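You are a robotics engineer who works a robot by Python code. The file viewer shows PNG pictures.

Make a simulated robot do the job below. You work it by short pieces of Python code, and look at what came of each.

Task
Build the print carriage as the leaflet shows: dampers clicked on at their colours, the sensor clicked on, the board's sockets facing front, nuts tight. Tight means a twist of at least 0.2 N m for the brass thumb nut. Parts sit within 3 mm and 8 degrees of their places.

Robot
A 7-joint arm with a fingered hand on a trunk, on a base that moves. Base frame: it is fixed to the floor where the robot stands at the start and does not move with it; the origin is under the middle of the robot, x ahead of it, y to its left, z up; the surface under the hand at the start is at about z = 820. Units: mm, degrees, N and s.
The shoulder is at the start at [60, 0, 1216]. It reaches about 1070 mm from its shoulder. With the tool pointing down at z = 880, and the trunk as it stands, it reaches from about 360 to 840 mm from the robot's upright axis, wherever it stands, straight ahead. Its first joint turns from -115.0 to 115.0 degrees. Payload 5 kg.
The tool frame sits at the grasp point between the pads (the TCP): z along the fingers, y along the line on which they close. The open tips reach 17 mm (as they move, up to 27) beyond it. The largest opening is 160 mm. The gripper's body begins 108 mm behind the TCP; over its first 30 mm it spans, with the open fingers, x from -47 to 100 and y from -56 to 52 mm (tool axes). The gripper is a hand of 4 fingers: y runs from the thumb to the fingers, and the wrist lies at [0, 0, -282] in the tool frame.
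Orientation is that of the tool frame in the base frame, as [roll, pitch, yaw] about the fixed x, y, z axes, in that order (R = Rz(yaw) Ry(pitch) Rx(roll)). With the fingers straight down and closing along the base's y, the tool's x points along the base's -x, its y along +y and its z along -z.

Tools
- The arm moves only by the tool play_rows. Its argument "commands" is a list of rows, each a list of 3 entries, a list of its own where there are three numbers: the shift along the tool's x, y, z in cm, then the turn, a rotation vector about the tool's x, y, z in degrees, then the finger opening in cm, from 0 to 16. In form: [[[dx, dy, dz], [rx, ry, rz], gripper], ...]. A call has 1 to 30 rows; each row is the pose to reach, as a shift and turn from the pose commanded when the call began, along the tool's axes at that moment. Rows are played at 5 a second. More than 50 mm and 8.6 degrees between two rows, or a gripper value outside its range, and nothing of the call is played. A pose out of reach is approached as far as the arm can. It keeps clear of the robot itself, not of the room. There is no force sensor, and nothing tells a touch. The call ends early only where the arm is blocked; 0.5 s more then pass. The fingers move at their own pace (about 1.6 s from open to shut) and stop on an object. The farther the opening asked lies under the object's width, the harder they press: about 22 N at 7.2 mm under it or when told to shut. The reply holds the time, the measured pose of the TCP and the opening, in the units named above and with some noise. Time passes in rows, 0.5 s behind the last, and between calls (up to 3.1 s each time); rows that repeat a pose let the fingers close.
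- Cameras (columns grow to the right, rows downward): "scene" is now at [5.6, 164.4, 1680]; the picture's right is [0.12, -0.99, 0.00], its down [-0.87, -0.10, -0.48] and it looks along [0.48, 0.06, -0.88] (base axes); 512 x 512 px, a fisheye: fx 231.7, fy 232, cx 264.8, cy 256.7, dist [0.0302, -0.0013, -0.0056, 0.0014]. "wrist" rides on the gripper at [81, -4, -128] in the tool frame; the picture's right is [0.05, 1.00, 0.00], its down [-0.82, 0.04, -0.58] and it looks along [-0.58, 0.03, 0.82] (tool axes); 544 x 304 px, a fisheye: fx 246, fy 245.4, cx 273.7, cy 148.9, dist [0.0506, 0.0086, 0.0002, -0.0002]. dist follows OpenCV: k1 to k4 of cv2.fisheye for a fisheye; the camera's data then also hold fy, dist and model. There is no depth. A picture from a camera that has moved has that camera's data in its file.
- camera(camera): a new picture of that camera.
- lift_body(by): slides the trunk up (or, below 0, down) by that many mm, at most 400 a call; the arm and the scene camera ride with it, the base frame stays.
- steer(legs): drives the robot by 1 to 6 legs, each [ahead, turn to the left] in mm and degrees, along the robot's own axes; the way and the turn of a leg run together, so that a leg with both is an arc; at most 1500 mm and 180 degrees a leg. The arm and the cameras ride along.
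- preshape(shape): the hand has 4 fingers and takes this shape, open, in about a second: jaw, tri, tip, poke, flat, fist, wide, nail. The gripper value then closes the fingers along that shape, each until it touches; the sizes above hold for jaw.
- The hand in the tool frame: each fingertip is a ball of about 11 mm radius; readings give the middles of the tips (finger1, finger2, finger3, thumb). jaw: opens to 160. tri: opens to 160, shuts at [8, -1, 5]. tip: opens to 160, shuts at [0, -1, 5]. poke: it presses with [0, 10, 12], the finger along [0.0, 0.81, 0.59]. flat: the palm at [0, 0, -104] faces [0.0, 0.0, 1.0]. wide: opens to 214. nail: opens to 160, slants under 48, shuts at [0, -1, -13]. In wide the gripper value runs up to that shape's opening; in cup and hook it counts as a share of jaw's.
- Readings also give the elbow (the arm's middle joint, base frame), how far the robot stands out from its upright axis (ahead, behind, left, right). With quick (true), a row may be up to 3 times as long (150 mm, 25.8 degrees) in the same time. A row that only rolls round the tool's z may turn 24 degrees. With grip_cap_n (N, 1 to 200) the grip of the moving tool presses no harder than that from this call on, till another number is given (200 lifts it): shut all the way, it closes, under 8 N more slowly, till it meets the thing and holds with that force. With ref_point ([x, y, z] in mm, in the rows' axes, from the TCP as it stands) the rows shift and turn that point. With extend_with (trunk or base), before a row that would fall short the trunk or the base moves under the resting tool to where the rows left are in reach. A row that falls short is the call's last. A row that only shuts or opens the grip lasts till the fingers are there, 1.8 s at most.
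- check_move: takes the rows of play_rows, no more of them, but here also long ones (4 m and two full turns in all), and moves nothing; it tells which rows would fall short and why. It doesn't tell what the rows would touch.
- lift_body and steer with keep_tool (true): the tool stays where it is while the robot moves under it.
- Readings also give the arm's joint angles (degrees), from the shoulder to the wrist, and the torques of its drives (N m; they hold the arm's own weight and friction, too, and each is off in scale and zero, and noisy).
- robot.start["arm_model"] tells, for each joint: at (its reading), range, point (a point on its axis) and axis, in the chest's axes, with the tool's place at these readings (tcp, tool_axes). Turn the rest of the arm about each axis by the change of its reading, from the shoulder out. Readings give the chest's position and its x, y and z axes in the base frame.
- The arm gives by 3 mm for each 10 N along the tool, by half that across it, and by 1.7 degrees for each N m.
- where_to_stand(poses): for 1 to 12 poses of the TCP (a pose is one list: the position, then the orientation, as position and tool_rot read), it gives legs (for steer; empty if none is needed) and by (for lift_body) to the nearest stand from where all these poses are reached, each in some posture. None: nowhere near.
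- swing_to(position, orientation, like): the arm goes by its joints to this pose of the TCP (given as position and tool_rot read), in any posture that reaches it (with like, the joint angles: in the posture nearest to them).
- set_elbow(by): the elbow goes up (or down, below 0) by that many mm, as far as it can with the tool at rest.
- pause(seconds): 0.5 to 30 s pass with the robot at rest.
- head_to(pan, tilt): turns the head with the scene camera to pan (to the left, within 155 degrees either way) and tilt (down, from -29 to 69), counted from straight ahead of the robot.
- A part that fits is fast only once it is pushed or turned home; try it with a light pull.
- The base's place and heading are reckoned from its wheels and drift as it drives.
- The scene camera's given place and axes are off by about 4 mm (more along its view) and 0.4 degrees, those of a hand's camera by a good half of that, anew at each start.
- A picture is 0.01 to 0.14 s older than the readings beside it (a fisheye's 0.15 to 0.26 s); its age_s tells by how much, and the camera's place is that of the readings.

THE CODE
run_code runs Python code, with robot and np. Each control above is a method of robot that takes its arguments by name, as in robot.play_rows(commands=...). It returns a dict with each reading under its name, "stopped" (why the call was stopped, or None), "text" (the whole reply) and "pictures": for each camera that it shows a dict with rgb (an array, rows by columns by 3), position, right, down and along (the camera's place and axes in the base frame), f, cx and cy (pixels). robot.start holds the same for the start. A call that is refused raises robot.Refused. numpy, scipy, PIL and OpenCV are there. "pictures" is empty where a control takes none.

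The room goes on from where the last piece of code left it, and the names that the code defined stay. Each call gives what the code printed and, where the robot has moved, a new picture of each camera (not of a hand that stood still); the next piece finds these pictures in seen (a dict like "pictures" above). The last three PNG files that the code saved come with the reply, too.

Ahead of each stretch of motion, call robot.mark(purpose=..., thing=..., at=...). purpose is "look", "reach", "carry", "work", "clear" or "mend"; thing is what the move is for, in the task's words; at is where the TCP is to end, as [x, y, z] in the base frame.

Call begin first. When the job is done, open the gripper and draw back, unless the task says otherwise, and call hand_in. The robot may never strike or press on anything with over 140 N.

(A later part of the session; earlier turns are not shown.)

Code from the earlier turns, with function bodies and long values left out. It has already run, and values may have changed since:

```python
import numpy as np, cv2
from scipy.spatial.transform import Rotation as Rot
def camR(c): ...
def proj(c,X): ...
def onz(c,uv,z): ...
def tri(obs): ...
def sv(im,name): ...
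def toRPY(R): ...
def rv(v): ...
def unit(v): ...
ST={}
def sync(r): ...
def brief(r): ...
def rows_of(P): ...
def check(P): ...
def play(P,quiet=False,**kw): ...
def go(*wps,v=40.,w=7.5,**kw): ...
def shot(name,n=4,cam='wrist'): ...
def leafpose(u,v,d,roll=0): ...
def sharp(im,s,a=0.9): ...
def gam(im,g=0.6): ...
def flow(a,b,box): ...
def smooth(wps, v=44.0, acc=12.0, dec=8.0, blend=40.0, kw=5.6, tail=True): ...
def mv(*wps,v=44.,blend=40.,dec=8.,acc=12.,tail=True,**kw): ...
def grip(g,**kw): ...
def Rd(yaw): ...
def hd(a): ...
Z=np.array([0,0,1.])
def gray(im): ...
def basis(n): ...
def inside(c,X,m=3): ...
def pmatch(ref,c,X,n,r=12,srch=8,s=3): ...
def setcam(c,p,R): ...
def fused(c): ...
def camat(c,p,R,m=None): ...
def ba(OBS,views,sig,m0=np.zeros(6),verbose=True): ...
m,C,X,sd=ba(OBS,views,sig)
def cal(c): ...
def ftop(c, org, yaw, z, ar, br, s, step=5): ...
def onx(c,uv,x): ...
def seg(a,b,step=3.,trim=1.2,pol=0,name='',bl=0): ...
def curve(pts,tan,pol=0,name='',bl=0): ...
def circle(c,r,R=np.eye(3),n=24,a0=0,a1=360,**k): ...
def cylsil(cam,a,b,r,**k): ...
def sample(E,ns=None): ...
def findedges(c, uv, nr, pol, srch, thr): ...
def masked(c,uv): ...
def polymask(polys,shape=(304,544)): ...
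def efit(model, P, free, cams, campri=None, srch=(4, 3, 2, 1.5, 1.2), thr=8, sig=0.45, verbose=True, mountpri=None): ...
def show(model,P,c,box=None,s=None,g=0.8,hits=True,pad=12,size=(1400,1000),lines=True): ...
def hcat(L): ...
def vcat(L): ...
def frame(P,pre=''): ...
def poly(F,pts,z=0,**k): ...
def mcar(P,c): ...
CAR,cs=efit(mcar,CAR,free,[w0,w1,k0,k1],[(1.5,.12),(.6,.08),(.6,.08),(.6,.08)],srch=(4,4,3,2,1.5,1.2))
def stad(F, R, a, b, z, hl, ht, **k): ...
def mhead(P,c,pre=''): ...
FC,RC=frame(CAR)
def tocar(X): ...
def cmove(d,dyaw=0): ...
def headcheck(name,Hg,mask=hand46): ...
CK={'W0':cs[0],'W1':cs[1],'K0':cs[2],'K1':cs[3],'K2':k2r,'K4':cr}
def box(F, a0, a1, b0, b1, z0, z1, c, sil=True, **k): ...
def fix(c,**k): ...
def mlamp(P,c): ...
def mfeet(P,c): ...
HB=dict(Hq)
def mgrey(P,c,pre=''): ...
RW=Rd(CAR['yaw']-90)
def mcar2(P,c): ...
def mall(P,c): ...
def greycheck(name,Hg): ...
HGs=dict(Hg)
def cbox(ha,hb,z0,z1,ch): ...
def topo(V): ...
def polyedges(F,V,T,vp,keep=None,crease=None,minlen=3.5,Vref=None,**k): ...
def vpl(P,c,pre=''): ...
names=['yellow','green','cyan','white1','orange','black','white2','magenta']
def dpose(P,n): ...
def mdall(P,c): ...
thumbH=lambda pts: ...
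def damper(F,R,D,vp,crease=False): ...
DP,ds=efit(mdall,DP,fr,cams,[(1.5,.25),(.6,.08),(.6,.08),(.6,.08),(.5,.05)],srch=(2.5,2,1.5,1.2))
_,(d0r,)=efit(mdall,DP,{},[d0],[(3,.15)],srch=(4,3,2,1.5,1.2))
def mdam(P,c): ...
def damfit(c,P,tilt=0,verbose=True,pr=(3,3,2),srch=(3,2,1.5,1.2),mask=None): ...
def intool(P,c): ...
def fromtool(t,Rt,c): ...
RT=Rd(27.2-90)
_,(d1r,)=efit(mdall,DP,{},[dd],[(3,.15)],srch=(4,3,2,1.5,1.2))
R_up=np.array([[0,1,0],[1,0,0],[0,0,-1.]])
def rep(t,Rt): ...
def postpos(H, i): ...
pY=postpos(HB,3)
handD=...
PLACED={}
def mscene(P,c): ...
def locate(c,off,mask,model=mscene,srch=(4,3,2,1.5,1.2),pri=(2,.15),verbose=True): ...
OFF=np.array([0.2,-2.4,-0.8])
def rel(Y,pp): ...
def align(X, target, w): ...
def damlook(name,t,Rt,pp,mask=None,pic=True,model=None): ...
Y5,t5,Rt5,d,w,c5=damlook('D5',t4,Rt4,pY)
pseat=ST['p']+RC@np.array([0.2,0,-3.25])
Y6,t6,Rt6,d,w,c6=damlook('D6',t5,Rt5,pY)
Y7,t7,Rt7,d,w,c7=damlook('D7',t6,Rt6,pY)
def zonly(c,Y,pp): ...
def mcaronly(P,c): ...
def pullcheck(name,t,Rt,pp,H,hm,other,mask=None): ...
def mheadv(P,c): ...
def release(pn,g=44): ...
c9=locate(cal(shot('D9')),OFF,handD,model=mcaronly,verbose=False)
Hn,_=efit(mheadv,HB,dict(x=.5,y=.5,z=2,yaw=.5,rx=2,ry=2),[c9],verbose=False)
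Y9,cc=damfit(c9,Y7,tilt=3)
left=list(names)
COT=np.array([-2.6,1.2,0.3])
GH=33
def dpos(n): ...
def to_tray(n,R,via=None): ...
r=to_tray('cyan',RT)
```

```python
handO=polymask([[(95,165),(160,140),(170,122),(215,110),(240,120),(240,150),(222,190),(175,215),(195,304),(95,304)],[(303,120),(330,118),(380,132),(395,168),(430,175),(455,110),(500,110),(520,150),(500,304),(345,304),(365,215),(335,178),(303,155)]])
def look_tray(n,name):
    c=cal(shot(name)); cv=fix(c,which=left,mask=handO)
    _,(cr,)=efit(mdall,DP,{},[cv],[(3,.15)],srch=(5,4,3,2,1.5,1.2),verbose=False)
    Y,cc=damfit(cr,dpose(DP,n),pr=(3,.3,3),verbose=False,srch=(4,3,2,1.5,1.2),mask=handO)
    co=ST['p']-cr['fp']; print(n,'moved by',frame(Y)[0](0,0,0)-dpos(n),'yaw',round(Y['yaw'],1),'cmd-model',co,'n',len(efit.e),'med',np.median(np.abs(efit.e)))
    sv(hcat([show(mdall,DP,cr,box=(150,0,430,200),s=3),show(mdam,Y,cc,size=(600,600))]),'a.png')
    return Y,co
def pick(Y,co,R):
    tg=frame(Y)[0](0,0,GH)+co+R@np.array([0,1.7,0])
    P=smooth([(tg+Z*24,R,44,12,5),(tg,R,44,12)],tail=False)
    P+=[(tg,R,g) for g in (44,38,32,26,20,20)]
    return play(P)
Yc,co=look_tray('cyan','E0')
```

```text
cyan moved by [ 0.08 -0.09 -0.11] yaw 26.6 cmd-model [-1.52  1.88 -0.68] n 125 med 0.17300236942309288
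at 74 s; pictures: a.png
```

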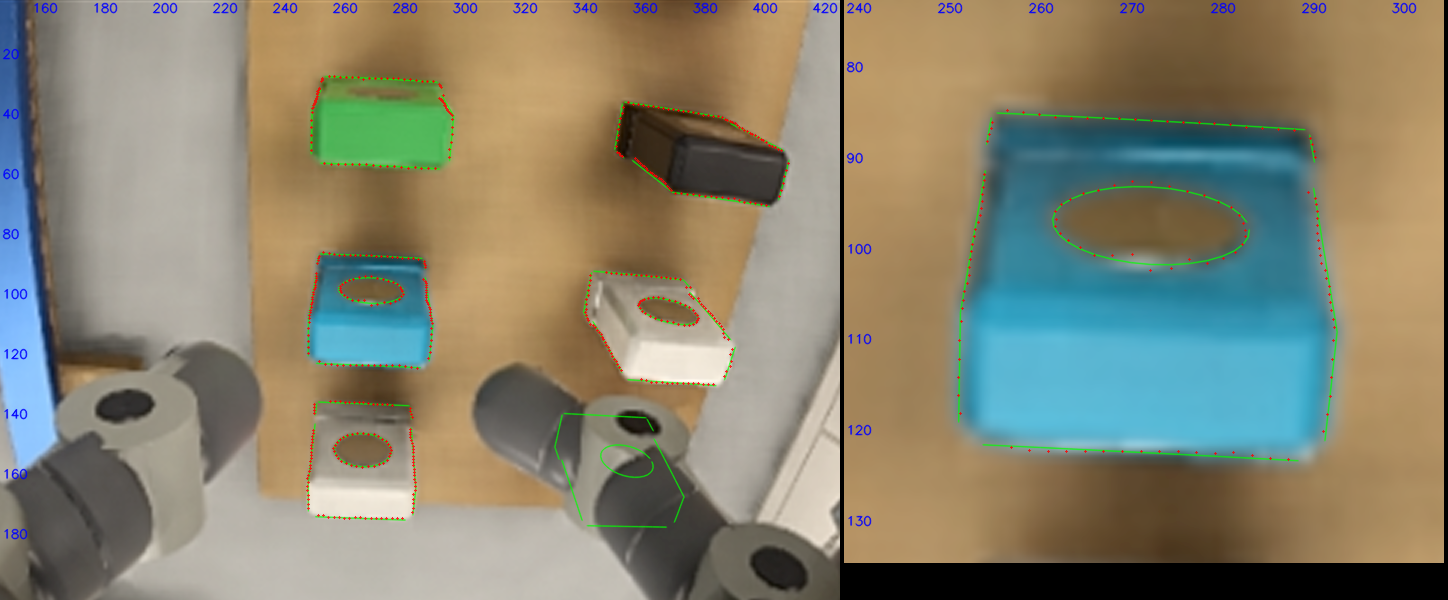

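```python
def pick(Y,co,R,dx=-0.8):
    tg=frame(Y)[0](0,0,GH)+co+R@np.array([dx,1.7,0])
    P=smooth([(tg+Z*24,R,44,12,5),(tg,R,44,12)],tail=False)
    P+=[(tg,R,g) for g in (44,38,32,26,20,20)]
    return play(P)
def to_post(n,pp,R,co,via):
    t=np.array([0.8,-1.7,GH-0.3]); Rh=R
    tg=pp+Z*(7+7)+co-Rh@t
    robot.mark(purpose='carry',thing=n.rstrip('12')+' damper',at=(tg-Z*14).tolist())
    P=smooth([(ST['p']+Z*100,None,None,None,50)]+via+[([tg[0],tg[1],997],Rh,None,None,40),(tg,Rh,None)],acc=9)
    s=check(P); print(len(P),s); assert 'every row' in s
    return play(P)
r=pick(Yc,co,RT); print(r['fingertips'])
e1=cal(shot('E1')); left.remove('cyan')
pC=postpos(HB,1)
# lean the hand by the tilt that the pinch gives the damper
RWd=rv(RC@np.array([0,-1.2,0]))@RW
r=to_post('cyan',pC,RWd,RC@np.array([0.1,2.9,1.2]),[([440,230,997],RWd,None,None,80)]); print(r['fingertips'])
PLACED['yellow']=dict(x=pY[0],y=pY[1],z=pY[2]+0.7,yaw=HB['yaw'])
Rt0=rv([1.3,0,0])@R_up
Y,t,Rt,d,w,c=damlook('E2',np.array([0.8,-1.7,GH-0.3]),Rt0,pC)
```

```text
t 77.0 pos [462.4, 370.6, 864.4] rot [179.7, 0.0, 117.1] grip 27.6 stopped None
   q [-65.6, 43.0, -6.0, 108.6, -0.1, 33.2, 6.1] tau [-0.12, -25.43, -1.29, -7.26, -0.05, -0.42, 0.07] trunk [-825.0, 165.0]
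   err [ 1.33 -1.78 -1.22] rot err [ 0.14 -0.27 -0.1 ]
[[29.7, 103.2, 1.9], [0.5, 21.5, 4.8], [-30.0, 100.1, 2.6], [0.1, -25.9, 2.8]]
20 every row is in reach

t 81.3 pos [451.9, 11.0, 929.6] rot [178.8, -0.3, 114.2] grip 27.6 stopped None
   q [-30.8, 19.5, -15.6, 142.2, 12.6, 21.7, -42.8] tau [-0.35, -15.96, -0.9, -5.04, -0.02, -0.33, 0.11] trunk [-825.0, 165.0]
   err [-0.12 -0.65  0.28] rot err [0.27 0.12 0.03]
[[30.3, 94.5, 3.9], [0.5, 21.5, 4.8], [-30.1, 94.0, 4.0], [0.1, -25.9, 2.8]]
E2 cmd-model [0.78 2.86 0.78] n 117
   in tool: bottom [ 0.67 -1.79 31.8 ] turn (tool axes) [1.25 0.98 0.09]
   bottom - post foot (a,b,z) [-0.78 -0.01 15.31] turn [ 1.13  0.02 -0.04]
at 81 s; pictures: scene, wrist, a.png
```

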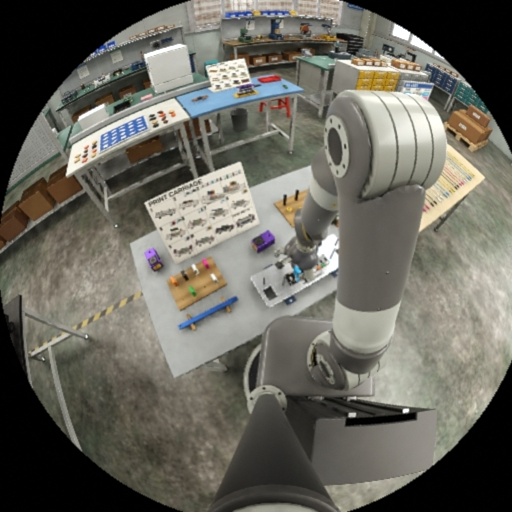

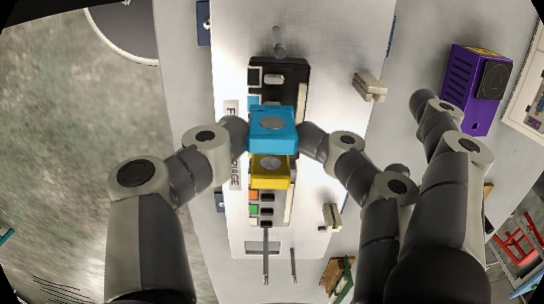

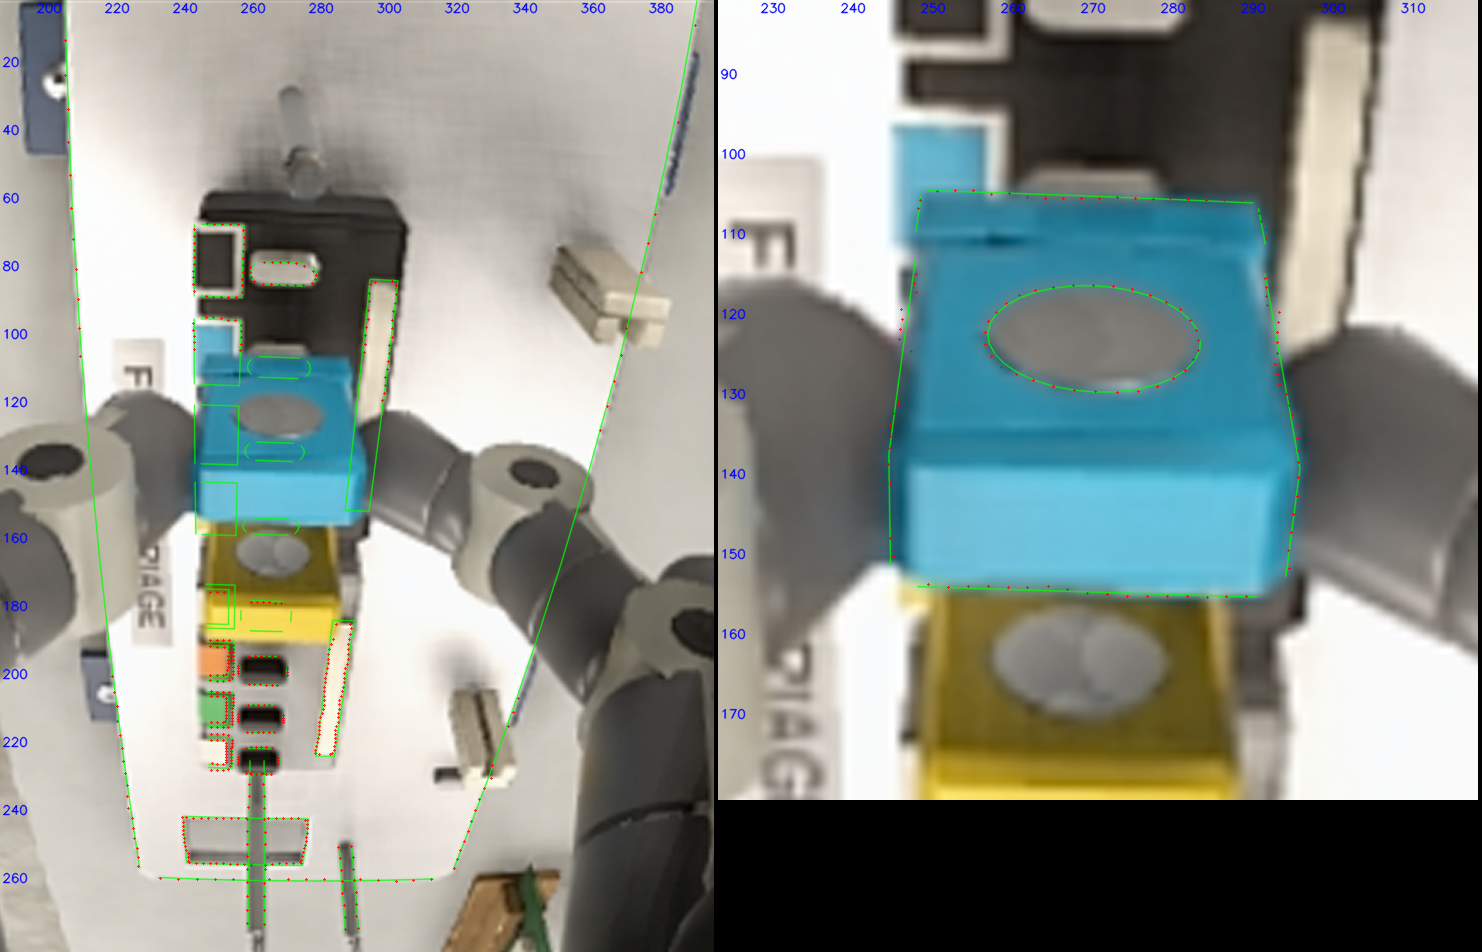

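```python
def hullmask(c,pts,m,dil=2):
    uv=proj(c,pts); h=cv2.convexHull(np.round(uv).astype(np.int32)); t=np.zeros_like(m); cv2.fillConvexPoly(t,h,1)
    return m|cv2.dilate(t,np.ones((2*dil+1,2*dil+1),np.uint8))
def dampts(P):
    F,R=frame(P); return np.array([F(*v) for v in cbox(15,7,0,42,1)])
fingersD=polymask([[(100,165),(175,140),(182,122),(225,110),(250,118),(250,160),(232,190),(182,215),(200,304),(100,304)],[(292,118),(335,122),(368,130),(385,168),(408,160),(408,85),(445,85),(495,150),(500,304),(345,304),(355,215),(322,178),(292,155)]])
def scenemask(c,t,Rt,base=None):
    c2=setcam(c,c['position']+OFF,camR(c)); c2['fp']=c['fp']+OFF
    m=(fingersD if base is None else base).copy()
    for P in PLACED.values(): m=hullmask(c2,dampts(P),m)
    if t is not None: m=hullmask(c2,dampts(fromtool(t,Rt,c2)),m)
    return m
def damlook(name,t,Rt,pp,pic=True,model=None):
    c=cal(shot(name)); c=locate(c,OFF,scenemask(c,t,Rt),model=model or mscene,verbose=False); n0=len(efit.e)
    align.co=ST['p']-c['fp']
    Y,cc=damfit(c,fromtool(t,Rt,c),tilt=3,verbose=False,srch=(3,2,1.5,1.2)); t,Rt=intool(Y,c); print(name,'cmd-model',RC.T@align.co,'n',n0,len(efit.e),'med %.2f'%np.median(np.abs(efit.e))); rep(t,Rt); d,w=rel(Y,pp); print('   height along sight %.2f'%zonly(c,Y,pp))
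    if pic: sv(hcat([show(model or mscene,CAR,c,box=(190,0,400,280),s=3.4),show(mdam,Y,cc,box=(225,80,320,180),s=8)]),'a.png')
    return Y,t,Rt,d,w,c
def insert(n,Y,pp,w,press=5.5):
    w=np.array(w)*[0.7,1,0.6]
    p,R=align(frame(Y)[0](0,0,0),pp+Z*1.0,w)
    robot.mark(purpose='work',thing=n.rstrip('12')+' damper',at=p.tolist())
    r=mv((p+Z*8.5,R,None,6,1.5),(p+Z*2,R,None,3,0),(p-Z*press,R,None,2.5),tail=False)
    return p
ps=insert('cyan',Y,pC,w)
Y2,t2,Rt2,d,w2,c=damlook('E3',t+[0,0,-1],Rt,pC)
```

```text
t 82.8 pos [453.3, 11.4, 913.5] rot [178.5, 0.7, 114.2] grip 28.1 stopped None
   q [-29.7, 22.2, -13.7, 142.2, 14.9, 17.9, -42.5] tau [-1.49, -11.4, 0.22, -3.64, 0.13, -0.57, 0.19] trunk [-825.0, 165.0]
   err [ 0.77 -0.97  3.98] rot err [ 0.2  -0.22  0.01]
E3 cmd-model [ 0.68  3.65 -2.83] n 421 122 med 0.16
   in tool: bottom [ 1.09 -2.   30.82] turn (tool axes) [1.65 1.8  0.04]
   bottom - post foot (a,b,z) [-0.02 -0.33  0.08] turn [ 1.2   0.21 -0.  ]
   height along sight 1.34
at 83 s; pictures: scene, wrist, a.png
```

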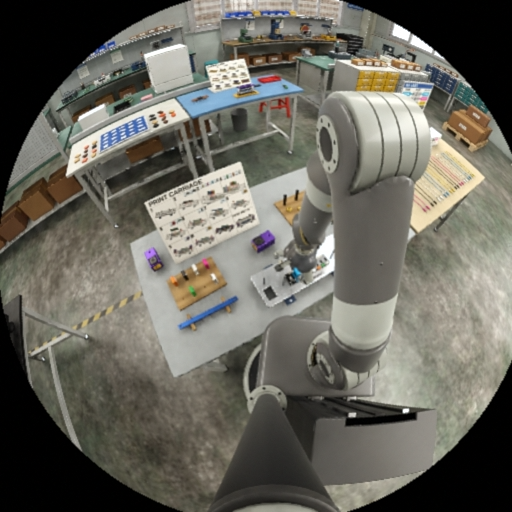

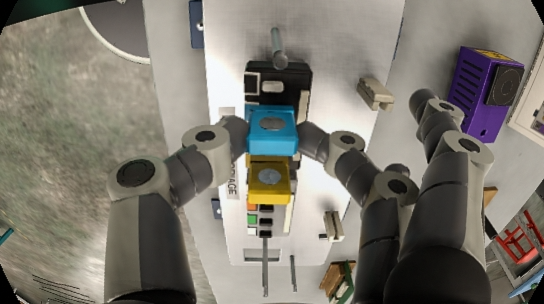

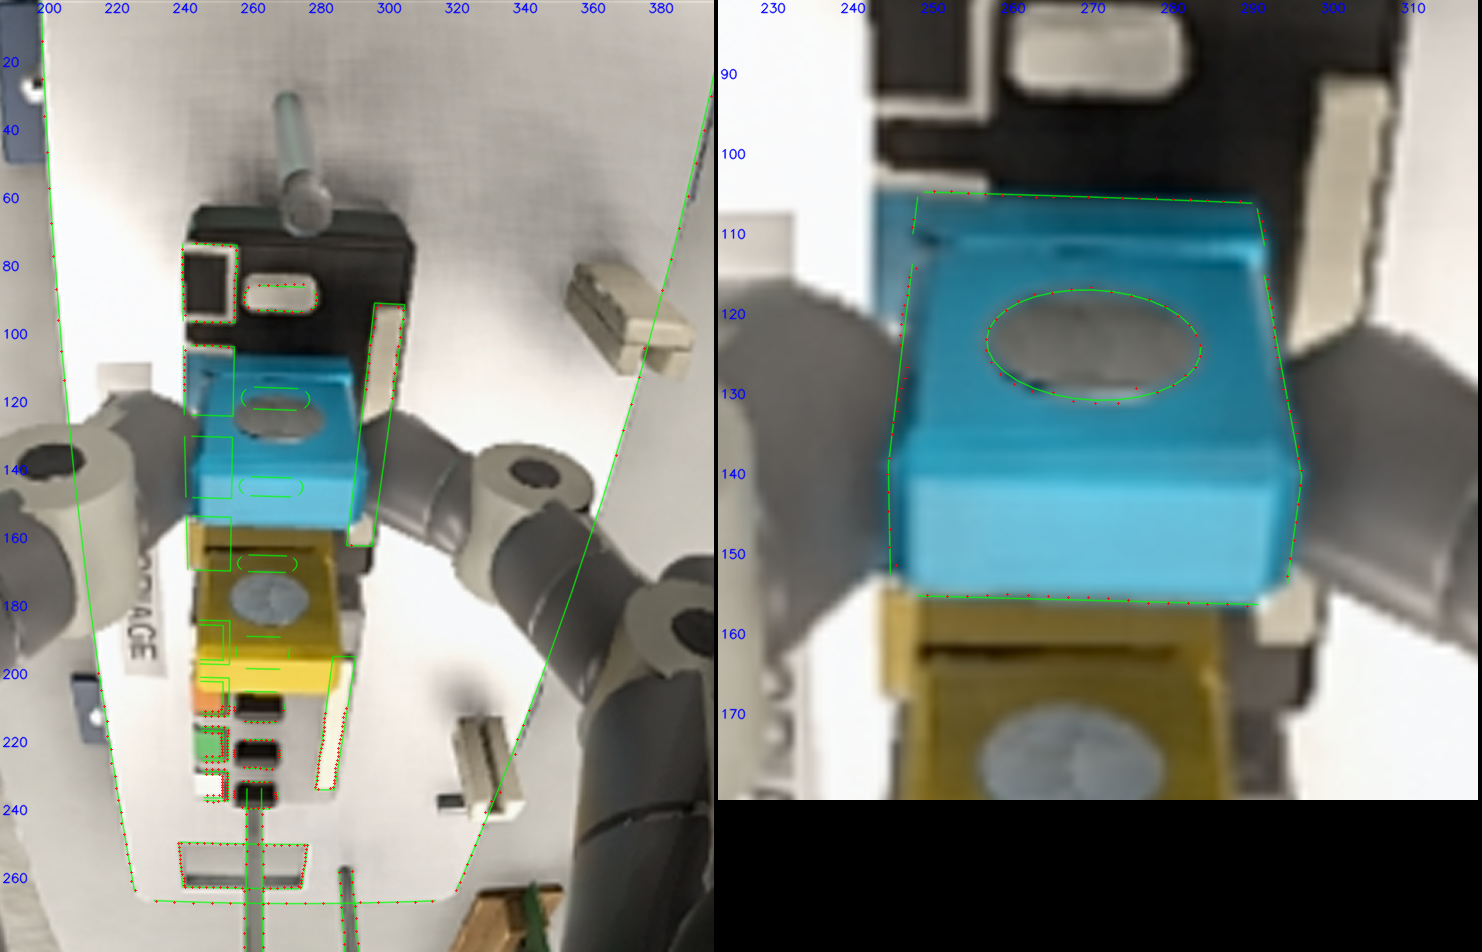

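```python
def headplus(H0_,hm,placed):
    # head model that carries its dampers
    F0,R0_=frame(H0_); loc=[(R0_.T@(frame(P)[0](0,0,0)-F0(0,0,0)),P) for P in placed]
    def m(P,c):
        E=list(hm(P,c)); F,R=frame(P)
        return E
    return m
def pullcheck(name,t,Rt,pp,black=True):
    c=cal(shot(name)); m=scenemask(c,t,Rt)
    H,hm,other=(HB,mheadv,lambda P,c:mcar(CAR,c)+mgrey(HGs,c)) if black else (HGs,mgrey,lambda P,c:mcar(CAR,c)+mheadv(HB,c))
    c=locate(c,OFF,m,model=other,verbose=False)
    Hn,(ch,)=efit(hm,H,dict(x=.3,y=.3,z=2,yaw=.3,rx=1.5,ry=1.5),[c],srch=(4,3,2,1.5,1.2),verbose=False); nh=len(efit.e)
    Y,cc=damfit(c,fromtool(t,Rt,c),tilt=3,verbose=False,srch=(4,3,2,1.5,1.2))
    Fh,Rh=frame(Hn); F0,R0_=frame(H); lp=R0_.T@(pp-F0(0,0,0)); rise=Fh(*lp)[2]-pp[2]
    print(name,'head rise at post %.2f'%rise,'(n %d)'%nh,'head turn',Rot.from_matrix(RC.T@Rh).as_rotvec(degrees=True),'damper height',round(zonly(c,Y,pp),2),'tcp',tocar(c['fp']),'cmd',tocar(ST['p'])); rel(Y,pp)
    sv(hcat([show(hm,Hn,ch,box=(215,0,335,260),s=3.8),show(mdam,Y,cc,box=(225,80,320,200),s=8,lines=False,hits=False)]),'a.png')
    return Hn,Y,c
r=mv((ps+Z*2.8,None,None,4),tail=False)
Hn,Y,c=pullcheck('E4',t,Rt,pC)
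```

```text
t 83.7 pos [451.9, 11.0, 917.4] rot [178.6, 0.5, 114.2] grip 27.8 stopped None
   q [-30.1, 21.5, -14.3, 142.3, 14.1, 18.7, -42.2] tau [-0.72, -16.04, -1.15, -5.05, -0.13, -0.36, 0.12] trunk [-825.0, 165.0]
   err [-0.63 -1.37 -0.42] rot err [ 0.34 -0.04  0.01]
E4 head rise at post 0.53 (n 88) head turn [0.07 0.49 0.13] damper height 1.97 tcp [-2.59 59.99 55.85] cmd [-2.04 63.41 59.45]
   bottom - post foot (a,b,z) [0.1  0.04 1.33] turn [1.2  0.07 0.11]
at 84 s; pictures: scene, wrist, a.png
```

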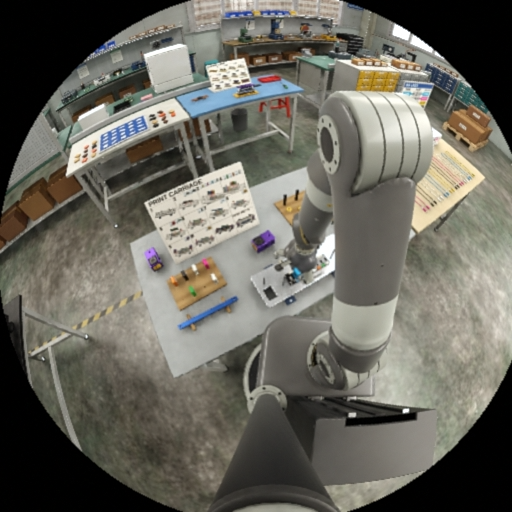

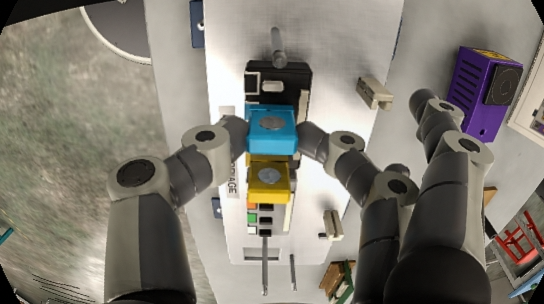

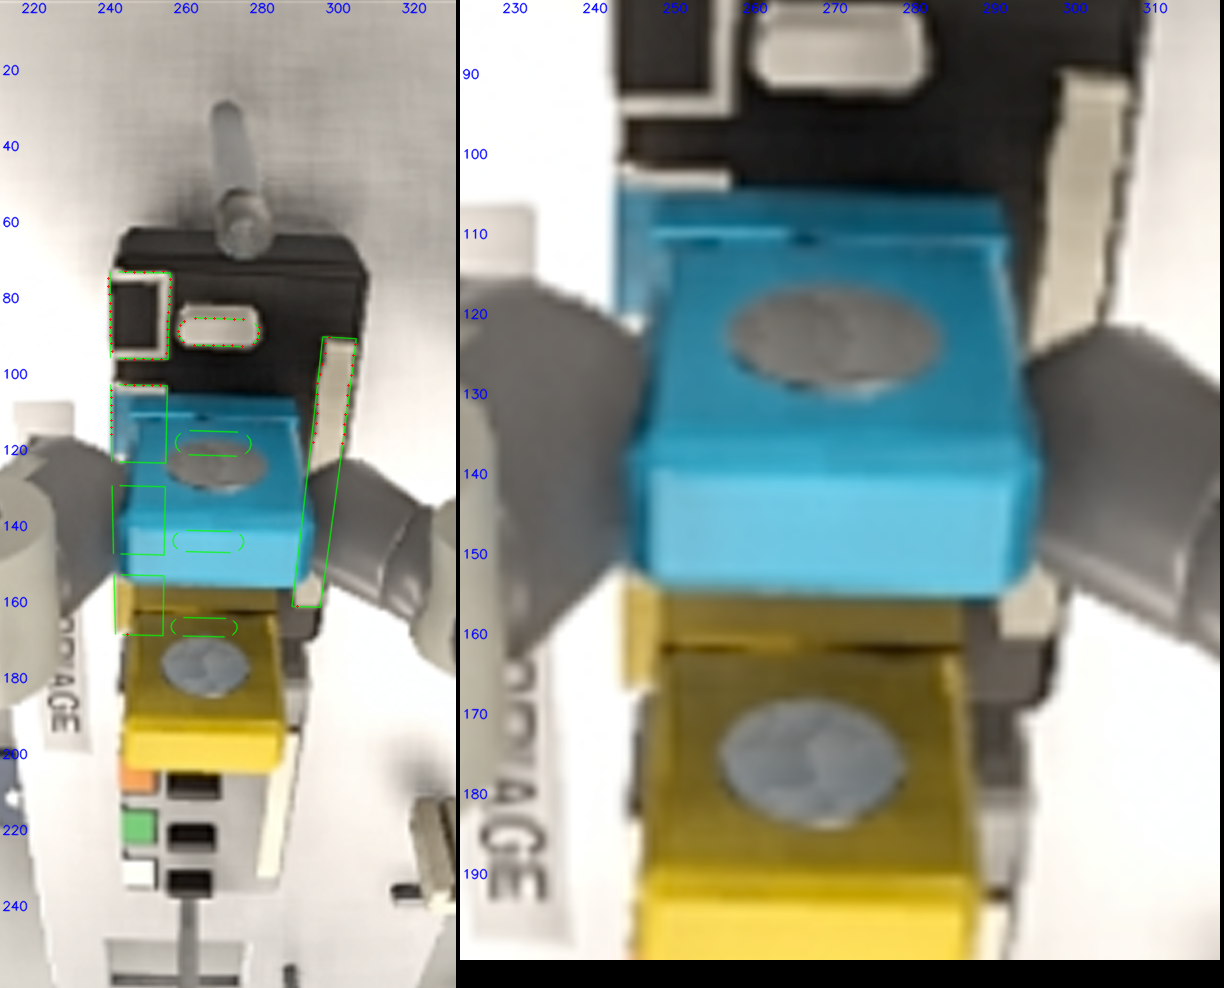

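```python
r=robot.pause(seconds=0.5); ST['r']=r; brief(r)
Hn,Y,c=pullcheck('E5',t,Rt,pC)
```

```text
t 84.2 pos [452.1, 11.0, 917.4] rot [178.6, 0.5, 114.2] grip 27.8 stopped None
   q [-30.1, 21.5, -14.3, 142.3, 14.1, 18.7, -42.2] tau [-0.81, -16.41, -1.27, -5.35, -0.18, -0.43, 0.1] trunk [-825.0, 165.0]
E5 head rise at post 1.78 (n 88) head turn [-0.18  0.39  0.11] damper height 3.15 tcp [-2.55 60.3  57.51] cmd [-2.04 63.41 59.45]
   bottom - post foot (a,b,z) [0.12 0.35 3.09] turn [1.11 0.1  0.07]
at 84 s; pictures: scene, wrist, a.png
```

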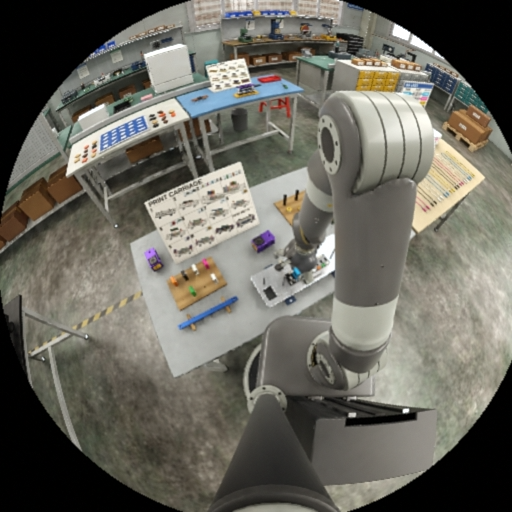

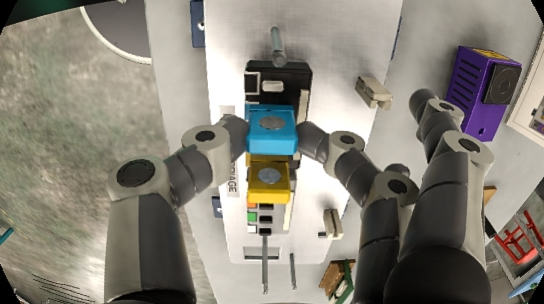

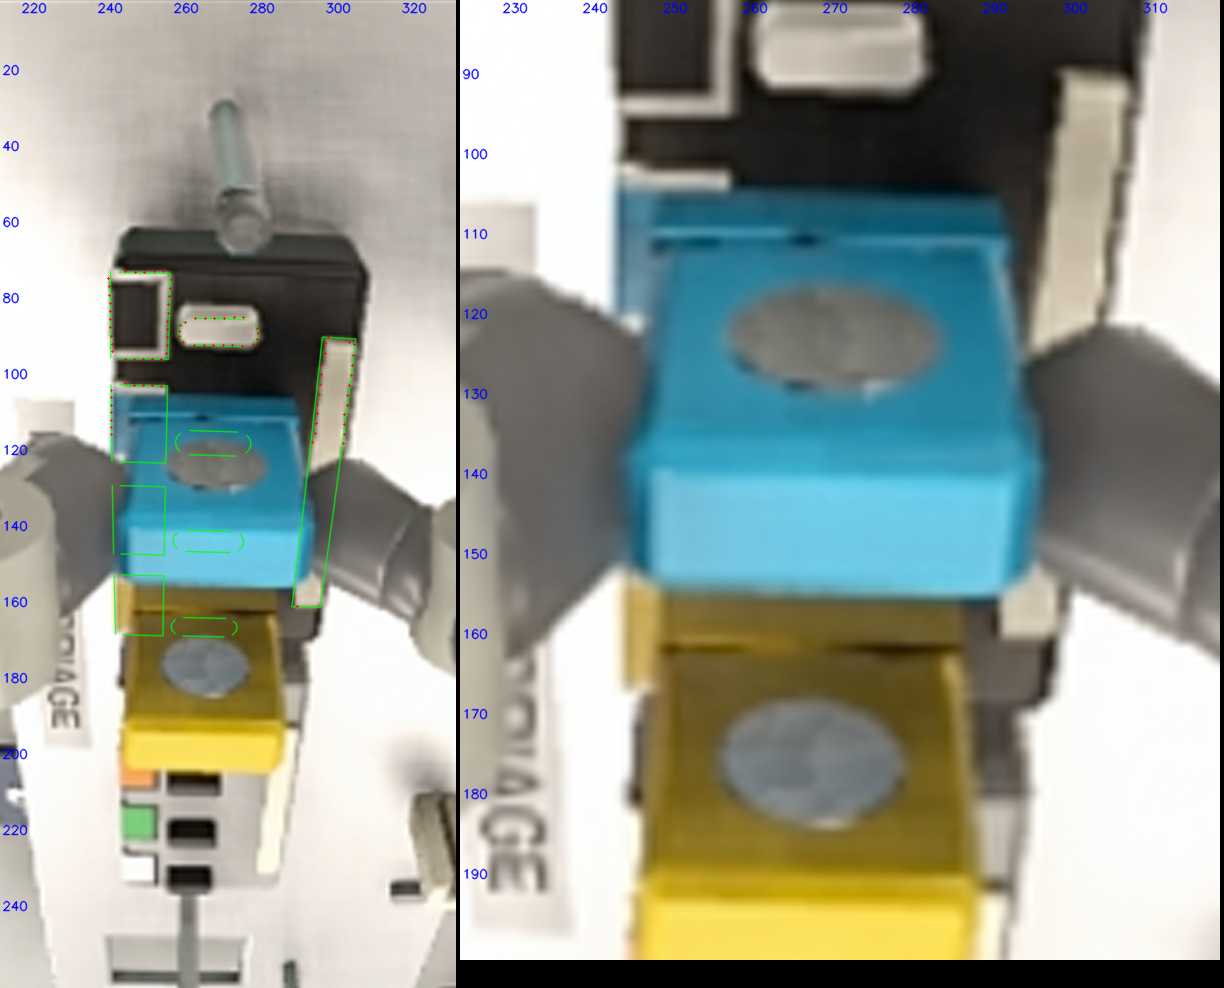

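```python
robot.mark(purpose='clear',thing='cyan damper',at=(ps+Z*70).tolist())
r=release(ps-Z*0.2); brief(r)
PLACED['cyan']=dict(x=pC[0],y=pC[1],z=pC[2]+0.7,yaw=HB['yaw'])
def full(P): return robot.check_move(commands=rows_of(P if len(P)<=30 else [P[int(round(i))] for i in np.linspace(0,len(P)-1,30)]))['text']
up=np.array([ST['p'][0],ST['p'][1],990])
for n in['magenta','black','orange']:
  for sgn in(1,-1):
    tg=dpos(n)+Z*GH; RF=Rd(-62.8+180)
    P=smooth([(up,None,44,None,35),([450,200,990],Rd(-64+sgn*90),44,None,60),([tg[0]-20,tg[1]-10,985],RF,44,None,50),(tg,RF,44)])
    print(n,sgn,len(P),full(P).split('fingertips at')[0])
```

```text
t 86.2 pos [452.9, 11.1, 914.8] rot [178.6, 0.5, 114.2] grip 44.8 stopped None
   q [-29.7, 22.0, -13.8, 142.3, 14.7, 18.1, -42.4] tau [-0.74, -15.01, -1.05, -5.29, -0.09, -0.37, 0.09] trunk [-825.0, 165.0]
magenta 1 35 every row is in reach

magenta -1 34 every row is in reach

black 1 35 every row is in reach

black -1 34 every row is in reach

orange 1 35 every row is in reach

orange -1 34 every row is in reach
at 86 s; pictures: scene, wrist
```

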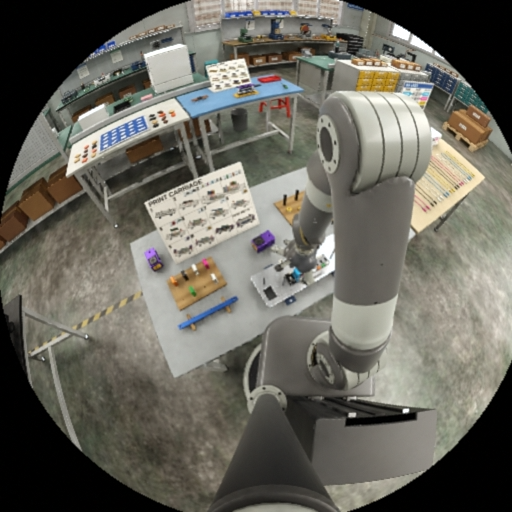

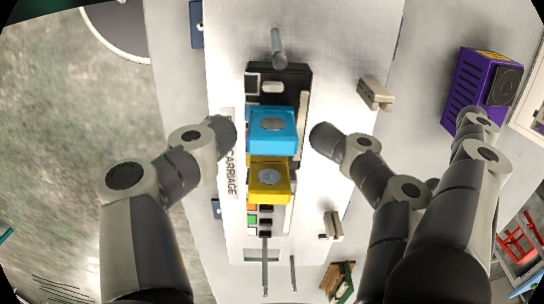

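```python
print('holes',*tri([(d0r,(168,26.5)),(d1r,(124,45))]))
for z in (842,846,850): print(z,onz(d0r,(168,26.5),z),onz(d0r,(188.5,201.5),z),onz(C['H2'],(16,22.5),z))
def mbar(P,c):
    F,R=frame(P)  # origin: middle of the top; b along its length
    E=box(F,-P['w'],P['w'],-P['l'],P['l'],-P['t'],0,c,sil=True,step=5,trim=5,name='box')
    for s in(1,-1): E.append(circle(F(0,s*P['hb'],0),P['hr'],R,12,name='hole'))
    return E
o=(onz(d0r,(168,26.5),846)+onz(d0r,(188.5,201.5),846))/2; dd=onz(d0r,(168,26.5),846)-onz(d0r,(188.5,201.5),846)
BR=dict(x=o[0],y=o[1],z=846,yaw=np.degrees(np.arctan2(dd[1],dd[0]))-90,w=9,l=129,t=8,hb=116,hr=3.7); print(BR)
cams=[fix(d0r),fix(d1r,mask=handO),fix(ds[1]),fix(CK['K1'])][:3]
BR,bs=efit(mbar,BR,dict(x=3,y=3,z=4,yaw=2,w=2,l=3,t=3,hb=2,hr=1),cams,srch=(5,4,3,2,1.5))
sv(hcat([show(mbar,BR,bs[0],size=(500,1000)),show(mbar,BR,bs[1],box=(90,15,190,170),s=6.4),show(mbar,BR,bs[2],box=(0,0,110,50),s=5)]),'a.png')
```

```text
holes [303.25 462.49 842.32] [[0.1, 0.3], [-0.2, -0.5]]
842 [302.92 462.63 842.  ] [398.56 249.41 842.  ] [396.26 253.43 842.  ]
846 [304.21 463.85 846.  ] [398.17 254.36 846.  ] [394.54 258.43 846.  ]
850 [305.49 465.07 850.  ] [397.79 259.3  850.  ] [392.82 263.44 850.  ]
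{'x': np.float64(351.1902686881202), 'y': np.float64(359.1044629333127), 'z': 846, 'yaw': np.float64(24.15814417467574), 'w': 9, 'l': 129, 't': 8, 'hb': 116, 'hr': 3.7}
x=350.36(0.09)  y=356.65(0.35)  z=843.30(0.40)  yaw=24.21(0.05)  w=8.48(0.11)  l=127.37(0.32)  t=8.55(0.43)  hb=115.65(0.28)  hr=3.78(0.12) | n 236 med 0.2
at 86 s; pictures: a.png
```

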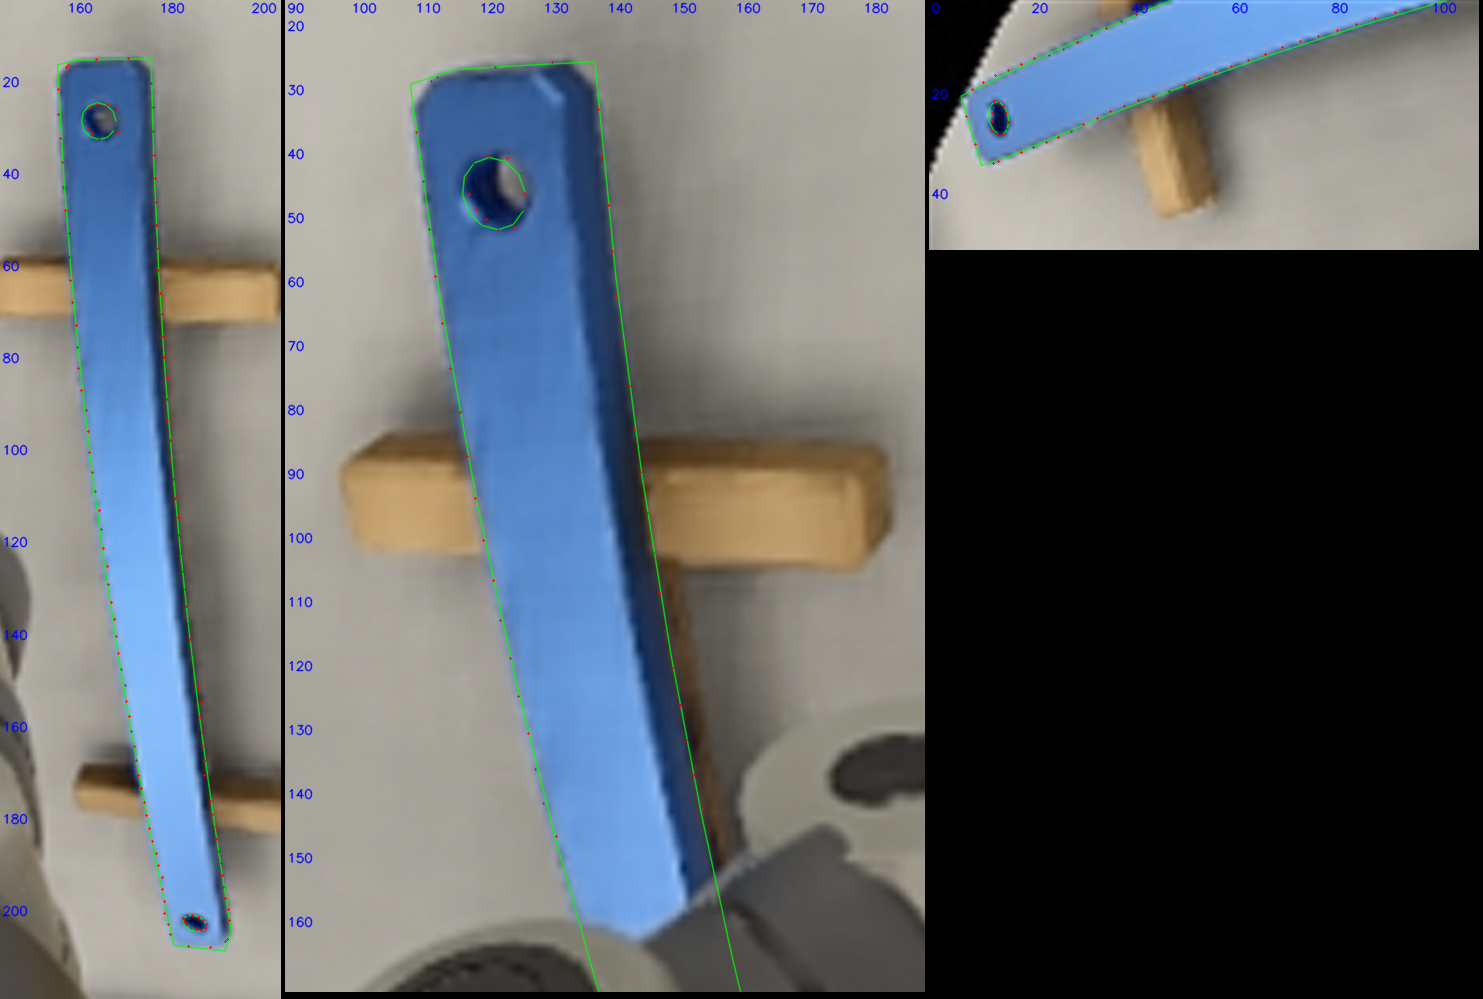

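```python
RF=Rd(27.2+90); RWF=Rd(CAR['yaw']+90)
tg=dpos('magenta')+COT+RF@np.array([0,1.5,0])+Z*GH
robot.mark(purpose='reach',thing='magenta damper',at=tg.tolist())
P=smooth([(up,Rd(-75),44,None,30),([470,170,992],Rd(-154),44,None,60),([tg[0]-25,tg[1]-20,985],RF,44,None,50),(tg+Z*38,RF,44)])
P[:6]=[(p,ST['R'] if p[2]<950 else R,g) for p,R,g in P[:6]]
print(len(P),check(P))
for p,R,g in P[:8]: print(np.round(p),np.round(toRPY(R),1))
```

```text
32 every row is in reach

[453.  12. 923.] [178.8   0.8 114.2]
[453.  12. 942.] [178.8   0.8 114.2]
[453.  13. 972.] [179.7   0.2 106.9]
[453.  20. 990.] [180.   0. 101.]
[455.  33. 990.] [180.    0.   94.4]
[457.  49. 990.] [180.    0.   86.7]
[458.  64. 991.] [180.   0.  79.]
[460.  80. 991.] [180.    0.   71.3]
at 86 s; pictures: scene, wrist
```

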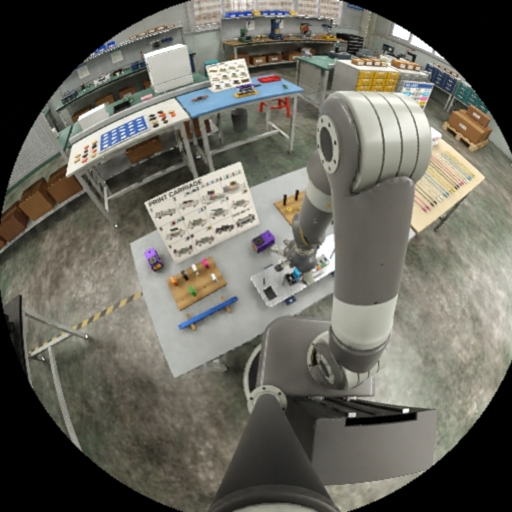

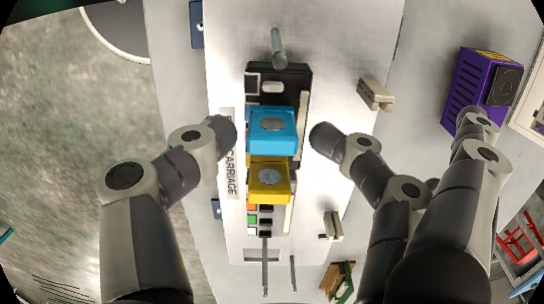

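```python
p_=ST['p'].copy()
P=smooth([([p_[0],p_[1],950],None,44,None,12),([p_[0],p_[1]+15,992],Rd(-80),44,None,30),([470,170,992],Rd(-154),44,None,60),([tg[0]-20,tg[1]-15,975],Rd(-230),44,None,40),(tg+Z*65,RF,44,None,20),(tg+Z*38,RF,44)],kw=5.25,acc=14)
print(len(P),check(P))
r=play(P); print(r['elbow'],r['fingertips'])
Ym,co=look_tray('magenta','F0')
```

```text
30 every row is in reach

t 92.4 pos [552.3, 362.0, 905.3] rot [180.0, 0.0, -62.6] grip 44.4 stopped None
   q [-85.4, 54.2, -44.8, 97.3, 32.7, 58.3, 144.3] tau [-0.08, -25.41, -8.28, -6.86, 0.04, -0.28, 0.11] trunk [-825.0, 165.0]
   err [ 1.52 -0.9   0.59] rot err [-0.   0.   0.2]
[240.3, 292.9, 1419.6] [[29.8, 124.9, -15.1], [-0.2, 32.3, 6.5], [-29.7, 125.8, -14.5], [0.4, -33.8, 4.3]]
magenta moved by [-0.23  0.14 -0.02] yaw 26.8 cmd-model [-1.67  2.51 -0.69] n 126 med 0.19237921169921535
at 92 s; pictures: scene, wrist, a.png
```

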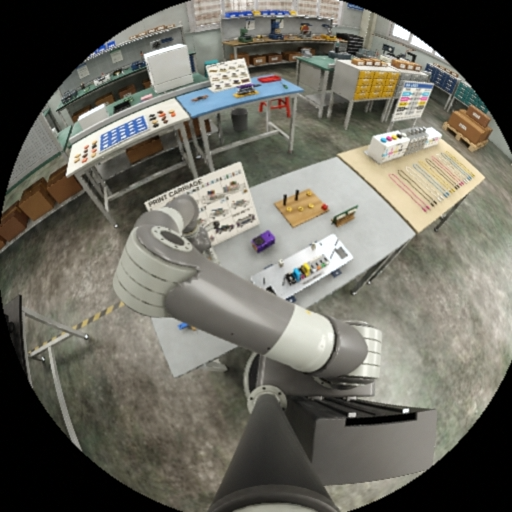

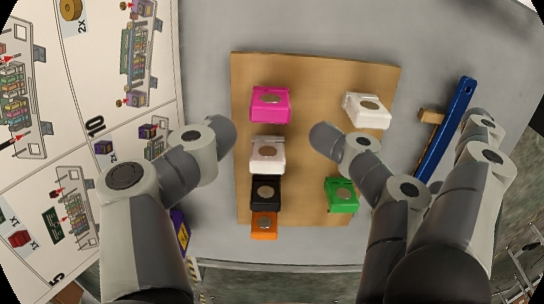

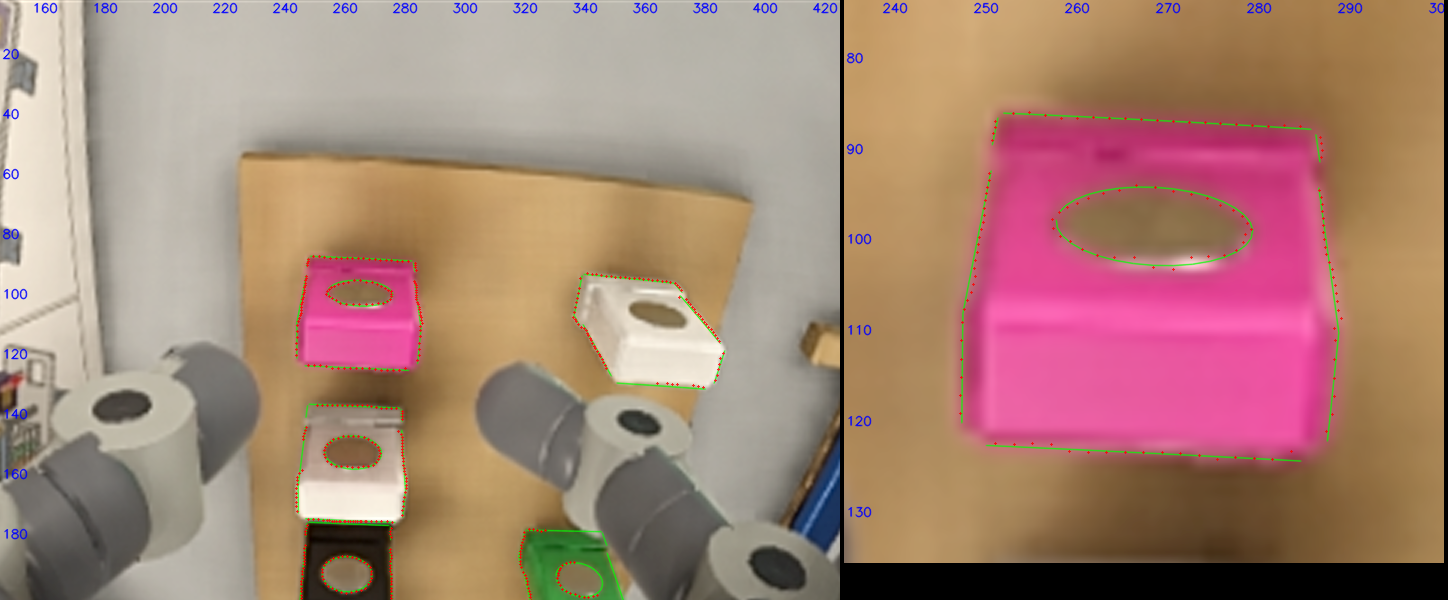

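```python
def to_post(n,pp,R,co,via,dx=0.):
    t=np.array([dx,-1.8,GH-0.8]); Rh=R
    tg=pp+Z*(7+7)+co-Rh@t
    robot.mark(purpose='carry',thing=n.rstrip('12')+' damper',at=(tg-Z*13).tolist())
    P=smooth([(ST['p']+Z*100,None,None,None,50)]+via+[([tg[0],tg[1],997],Rh,None,None,35),(tg,Rh,None)],acc=9,dec=6)
    s=check(P); print(len(P),s); assert 'every row' in s
    return play(P)
r=pick(Ym,co,RF,dx=0); print(r['fingertips']); left.remove('magenta')
pM=postpos(HB,2)
RWFd=rv(RC@np.array([0,1.25,0]))@RWF
r=to_post('magenta',pM,RWFd,RC@np.array([0.5,2.9,1.0]),[([480,200,997],RWFd,None,None,80)]); print(r['fingertips'],r['elbow'])
Y,t,Rt,d,w,c=damlook('F2',np.array([0.,-1.8,GH-0.8]),Rt0,pM)
```

```text
t 95.7 pos [552.2, 363.0, 865.1] rot [180.0, 0.0, -62.6] grip 30.0 stopped None
   q [-83.8, 57.9, -42.3, 96.4, 36.6, 54.9, 143.8] tau [0.01, -26.79, -8.72, -6.22, -0.17, -0.21, 0.0] trunk [-825.0, 165.0]
   err [ 0.9  -1.27 -0.6 ] rot err [-0.   0.   0.2]
[[30.4, 104.8, 1.5], [-0.1, 20.4, 4.1], [-29.5, 97.6, 3.1], [-0.5, -27.1, 2.7]]
21 every row is in reach

t 100.1 pos [458.6, -9.2, 928.6] rot [178.7, -0.1, -65.9] grip 30.0 stopped None
   q [-59.5, 30.0, -49.7, 139.3, 38.6, 35.2, 104.9] tau [-0.49, -14.35, -4.59, -4.92, -0.11, -0.36, 0.06] trunk [-825.0, 165.0]
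   err [-0.56 -0.82 -0.03] rot err [-0.11  0.   -0.07]
[[30.4, 104.7, 0.4], [-0.1, 20.4, 4.1], [-30.9, 95.1, 5.5], [0.4, -26.2, 3.4]] [286.3, 121.8, 1537.9]
F2 cmd-model [ 1.52  3.74 -0.04] n 250 101 med 0.19
   in tool: bottom [ 1.3  -2.93 31.1 ] turn (tool axes) [ 1.04  1.8  -0.31]
   bottom - post foot (a,b,z) [-0.18 -2.05 16.09] turn [-1.64  0.77  0.36]
   height along sight 13.56
at 100 s; pictures: scene, wrist, a.png
```

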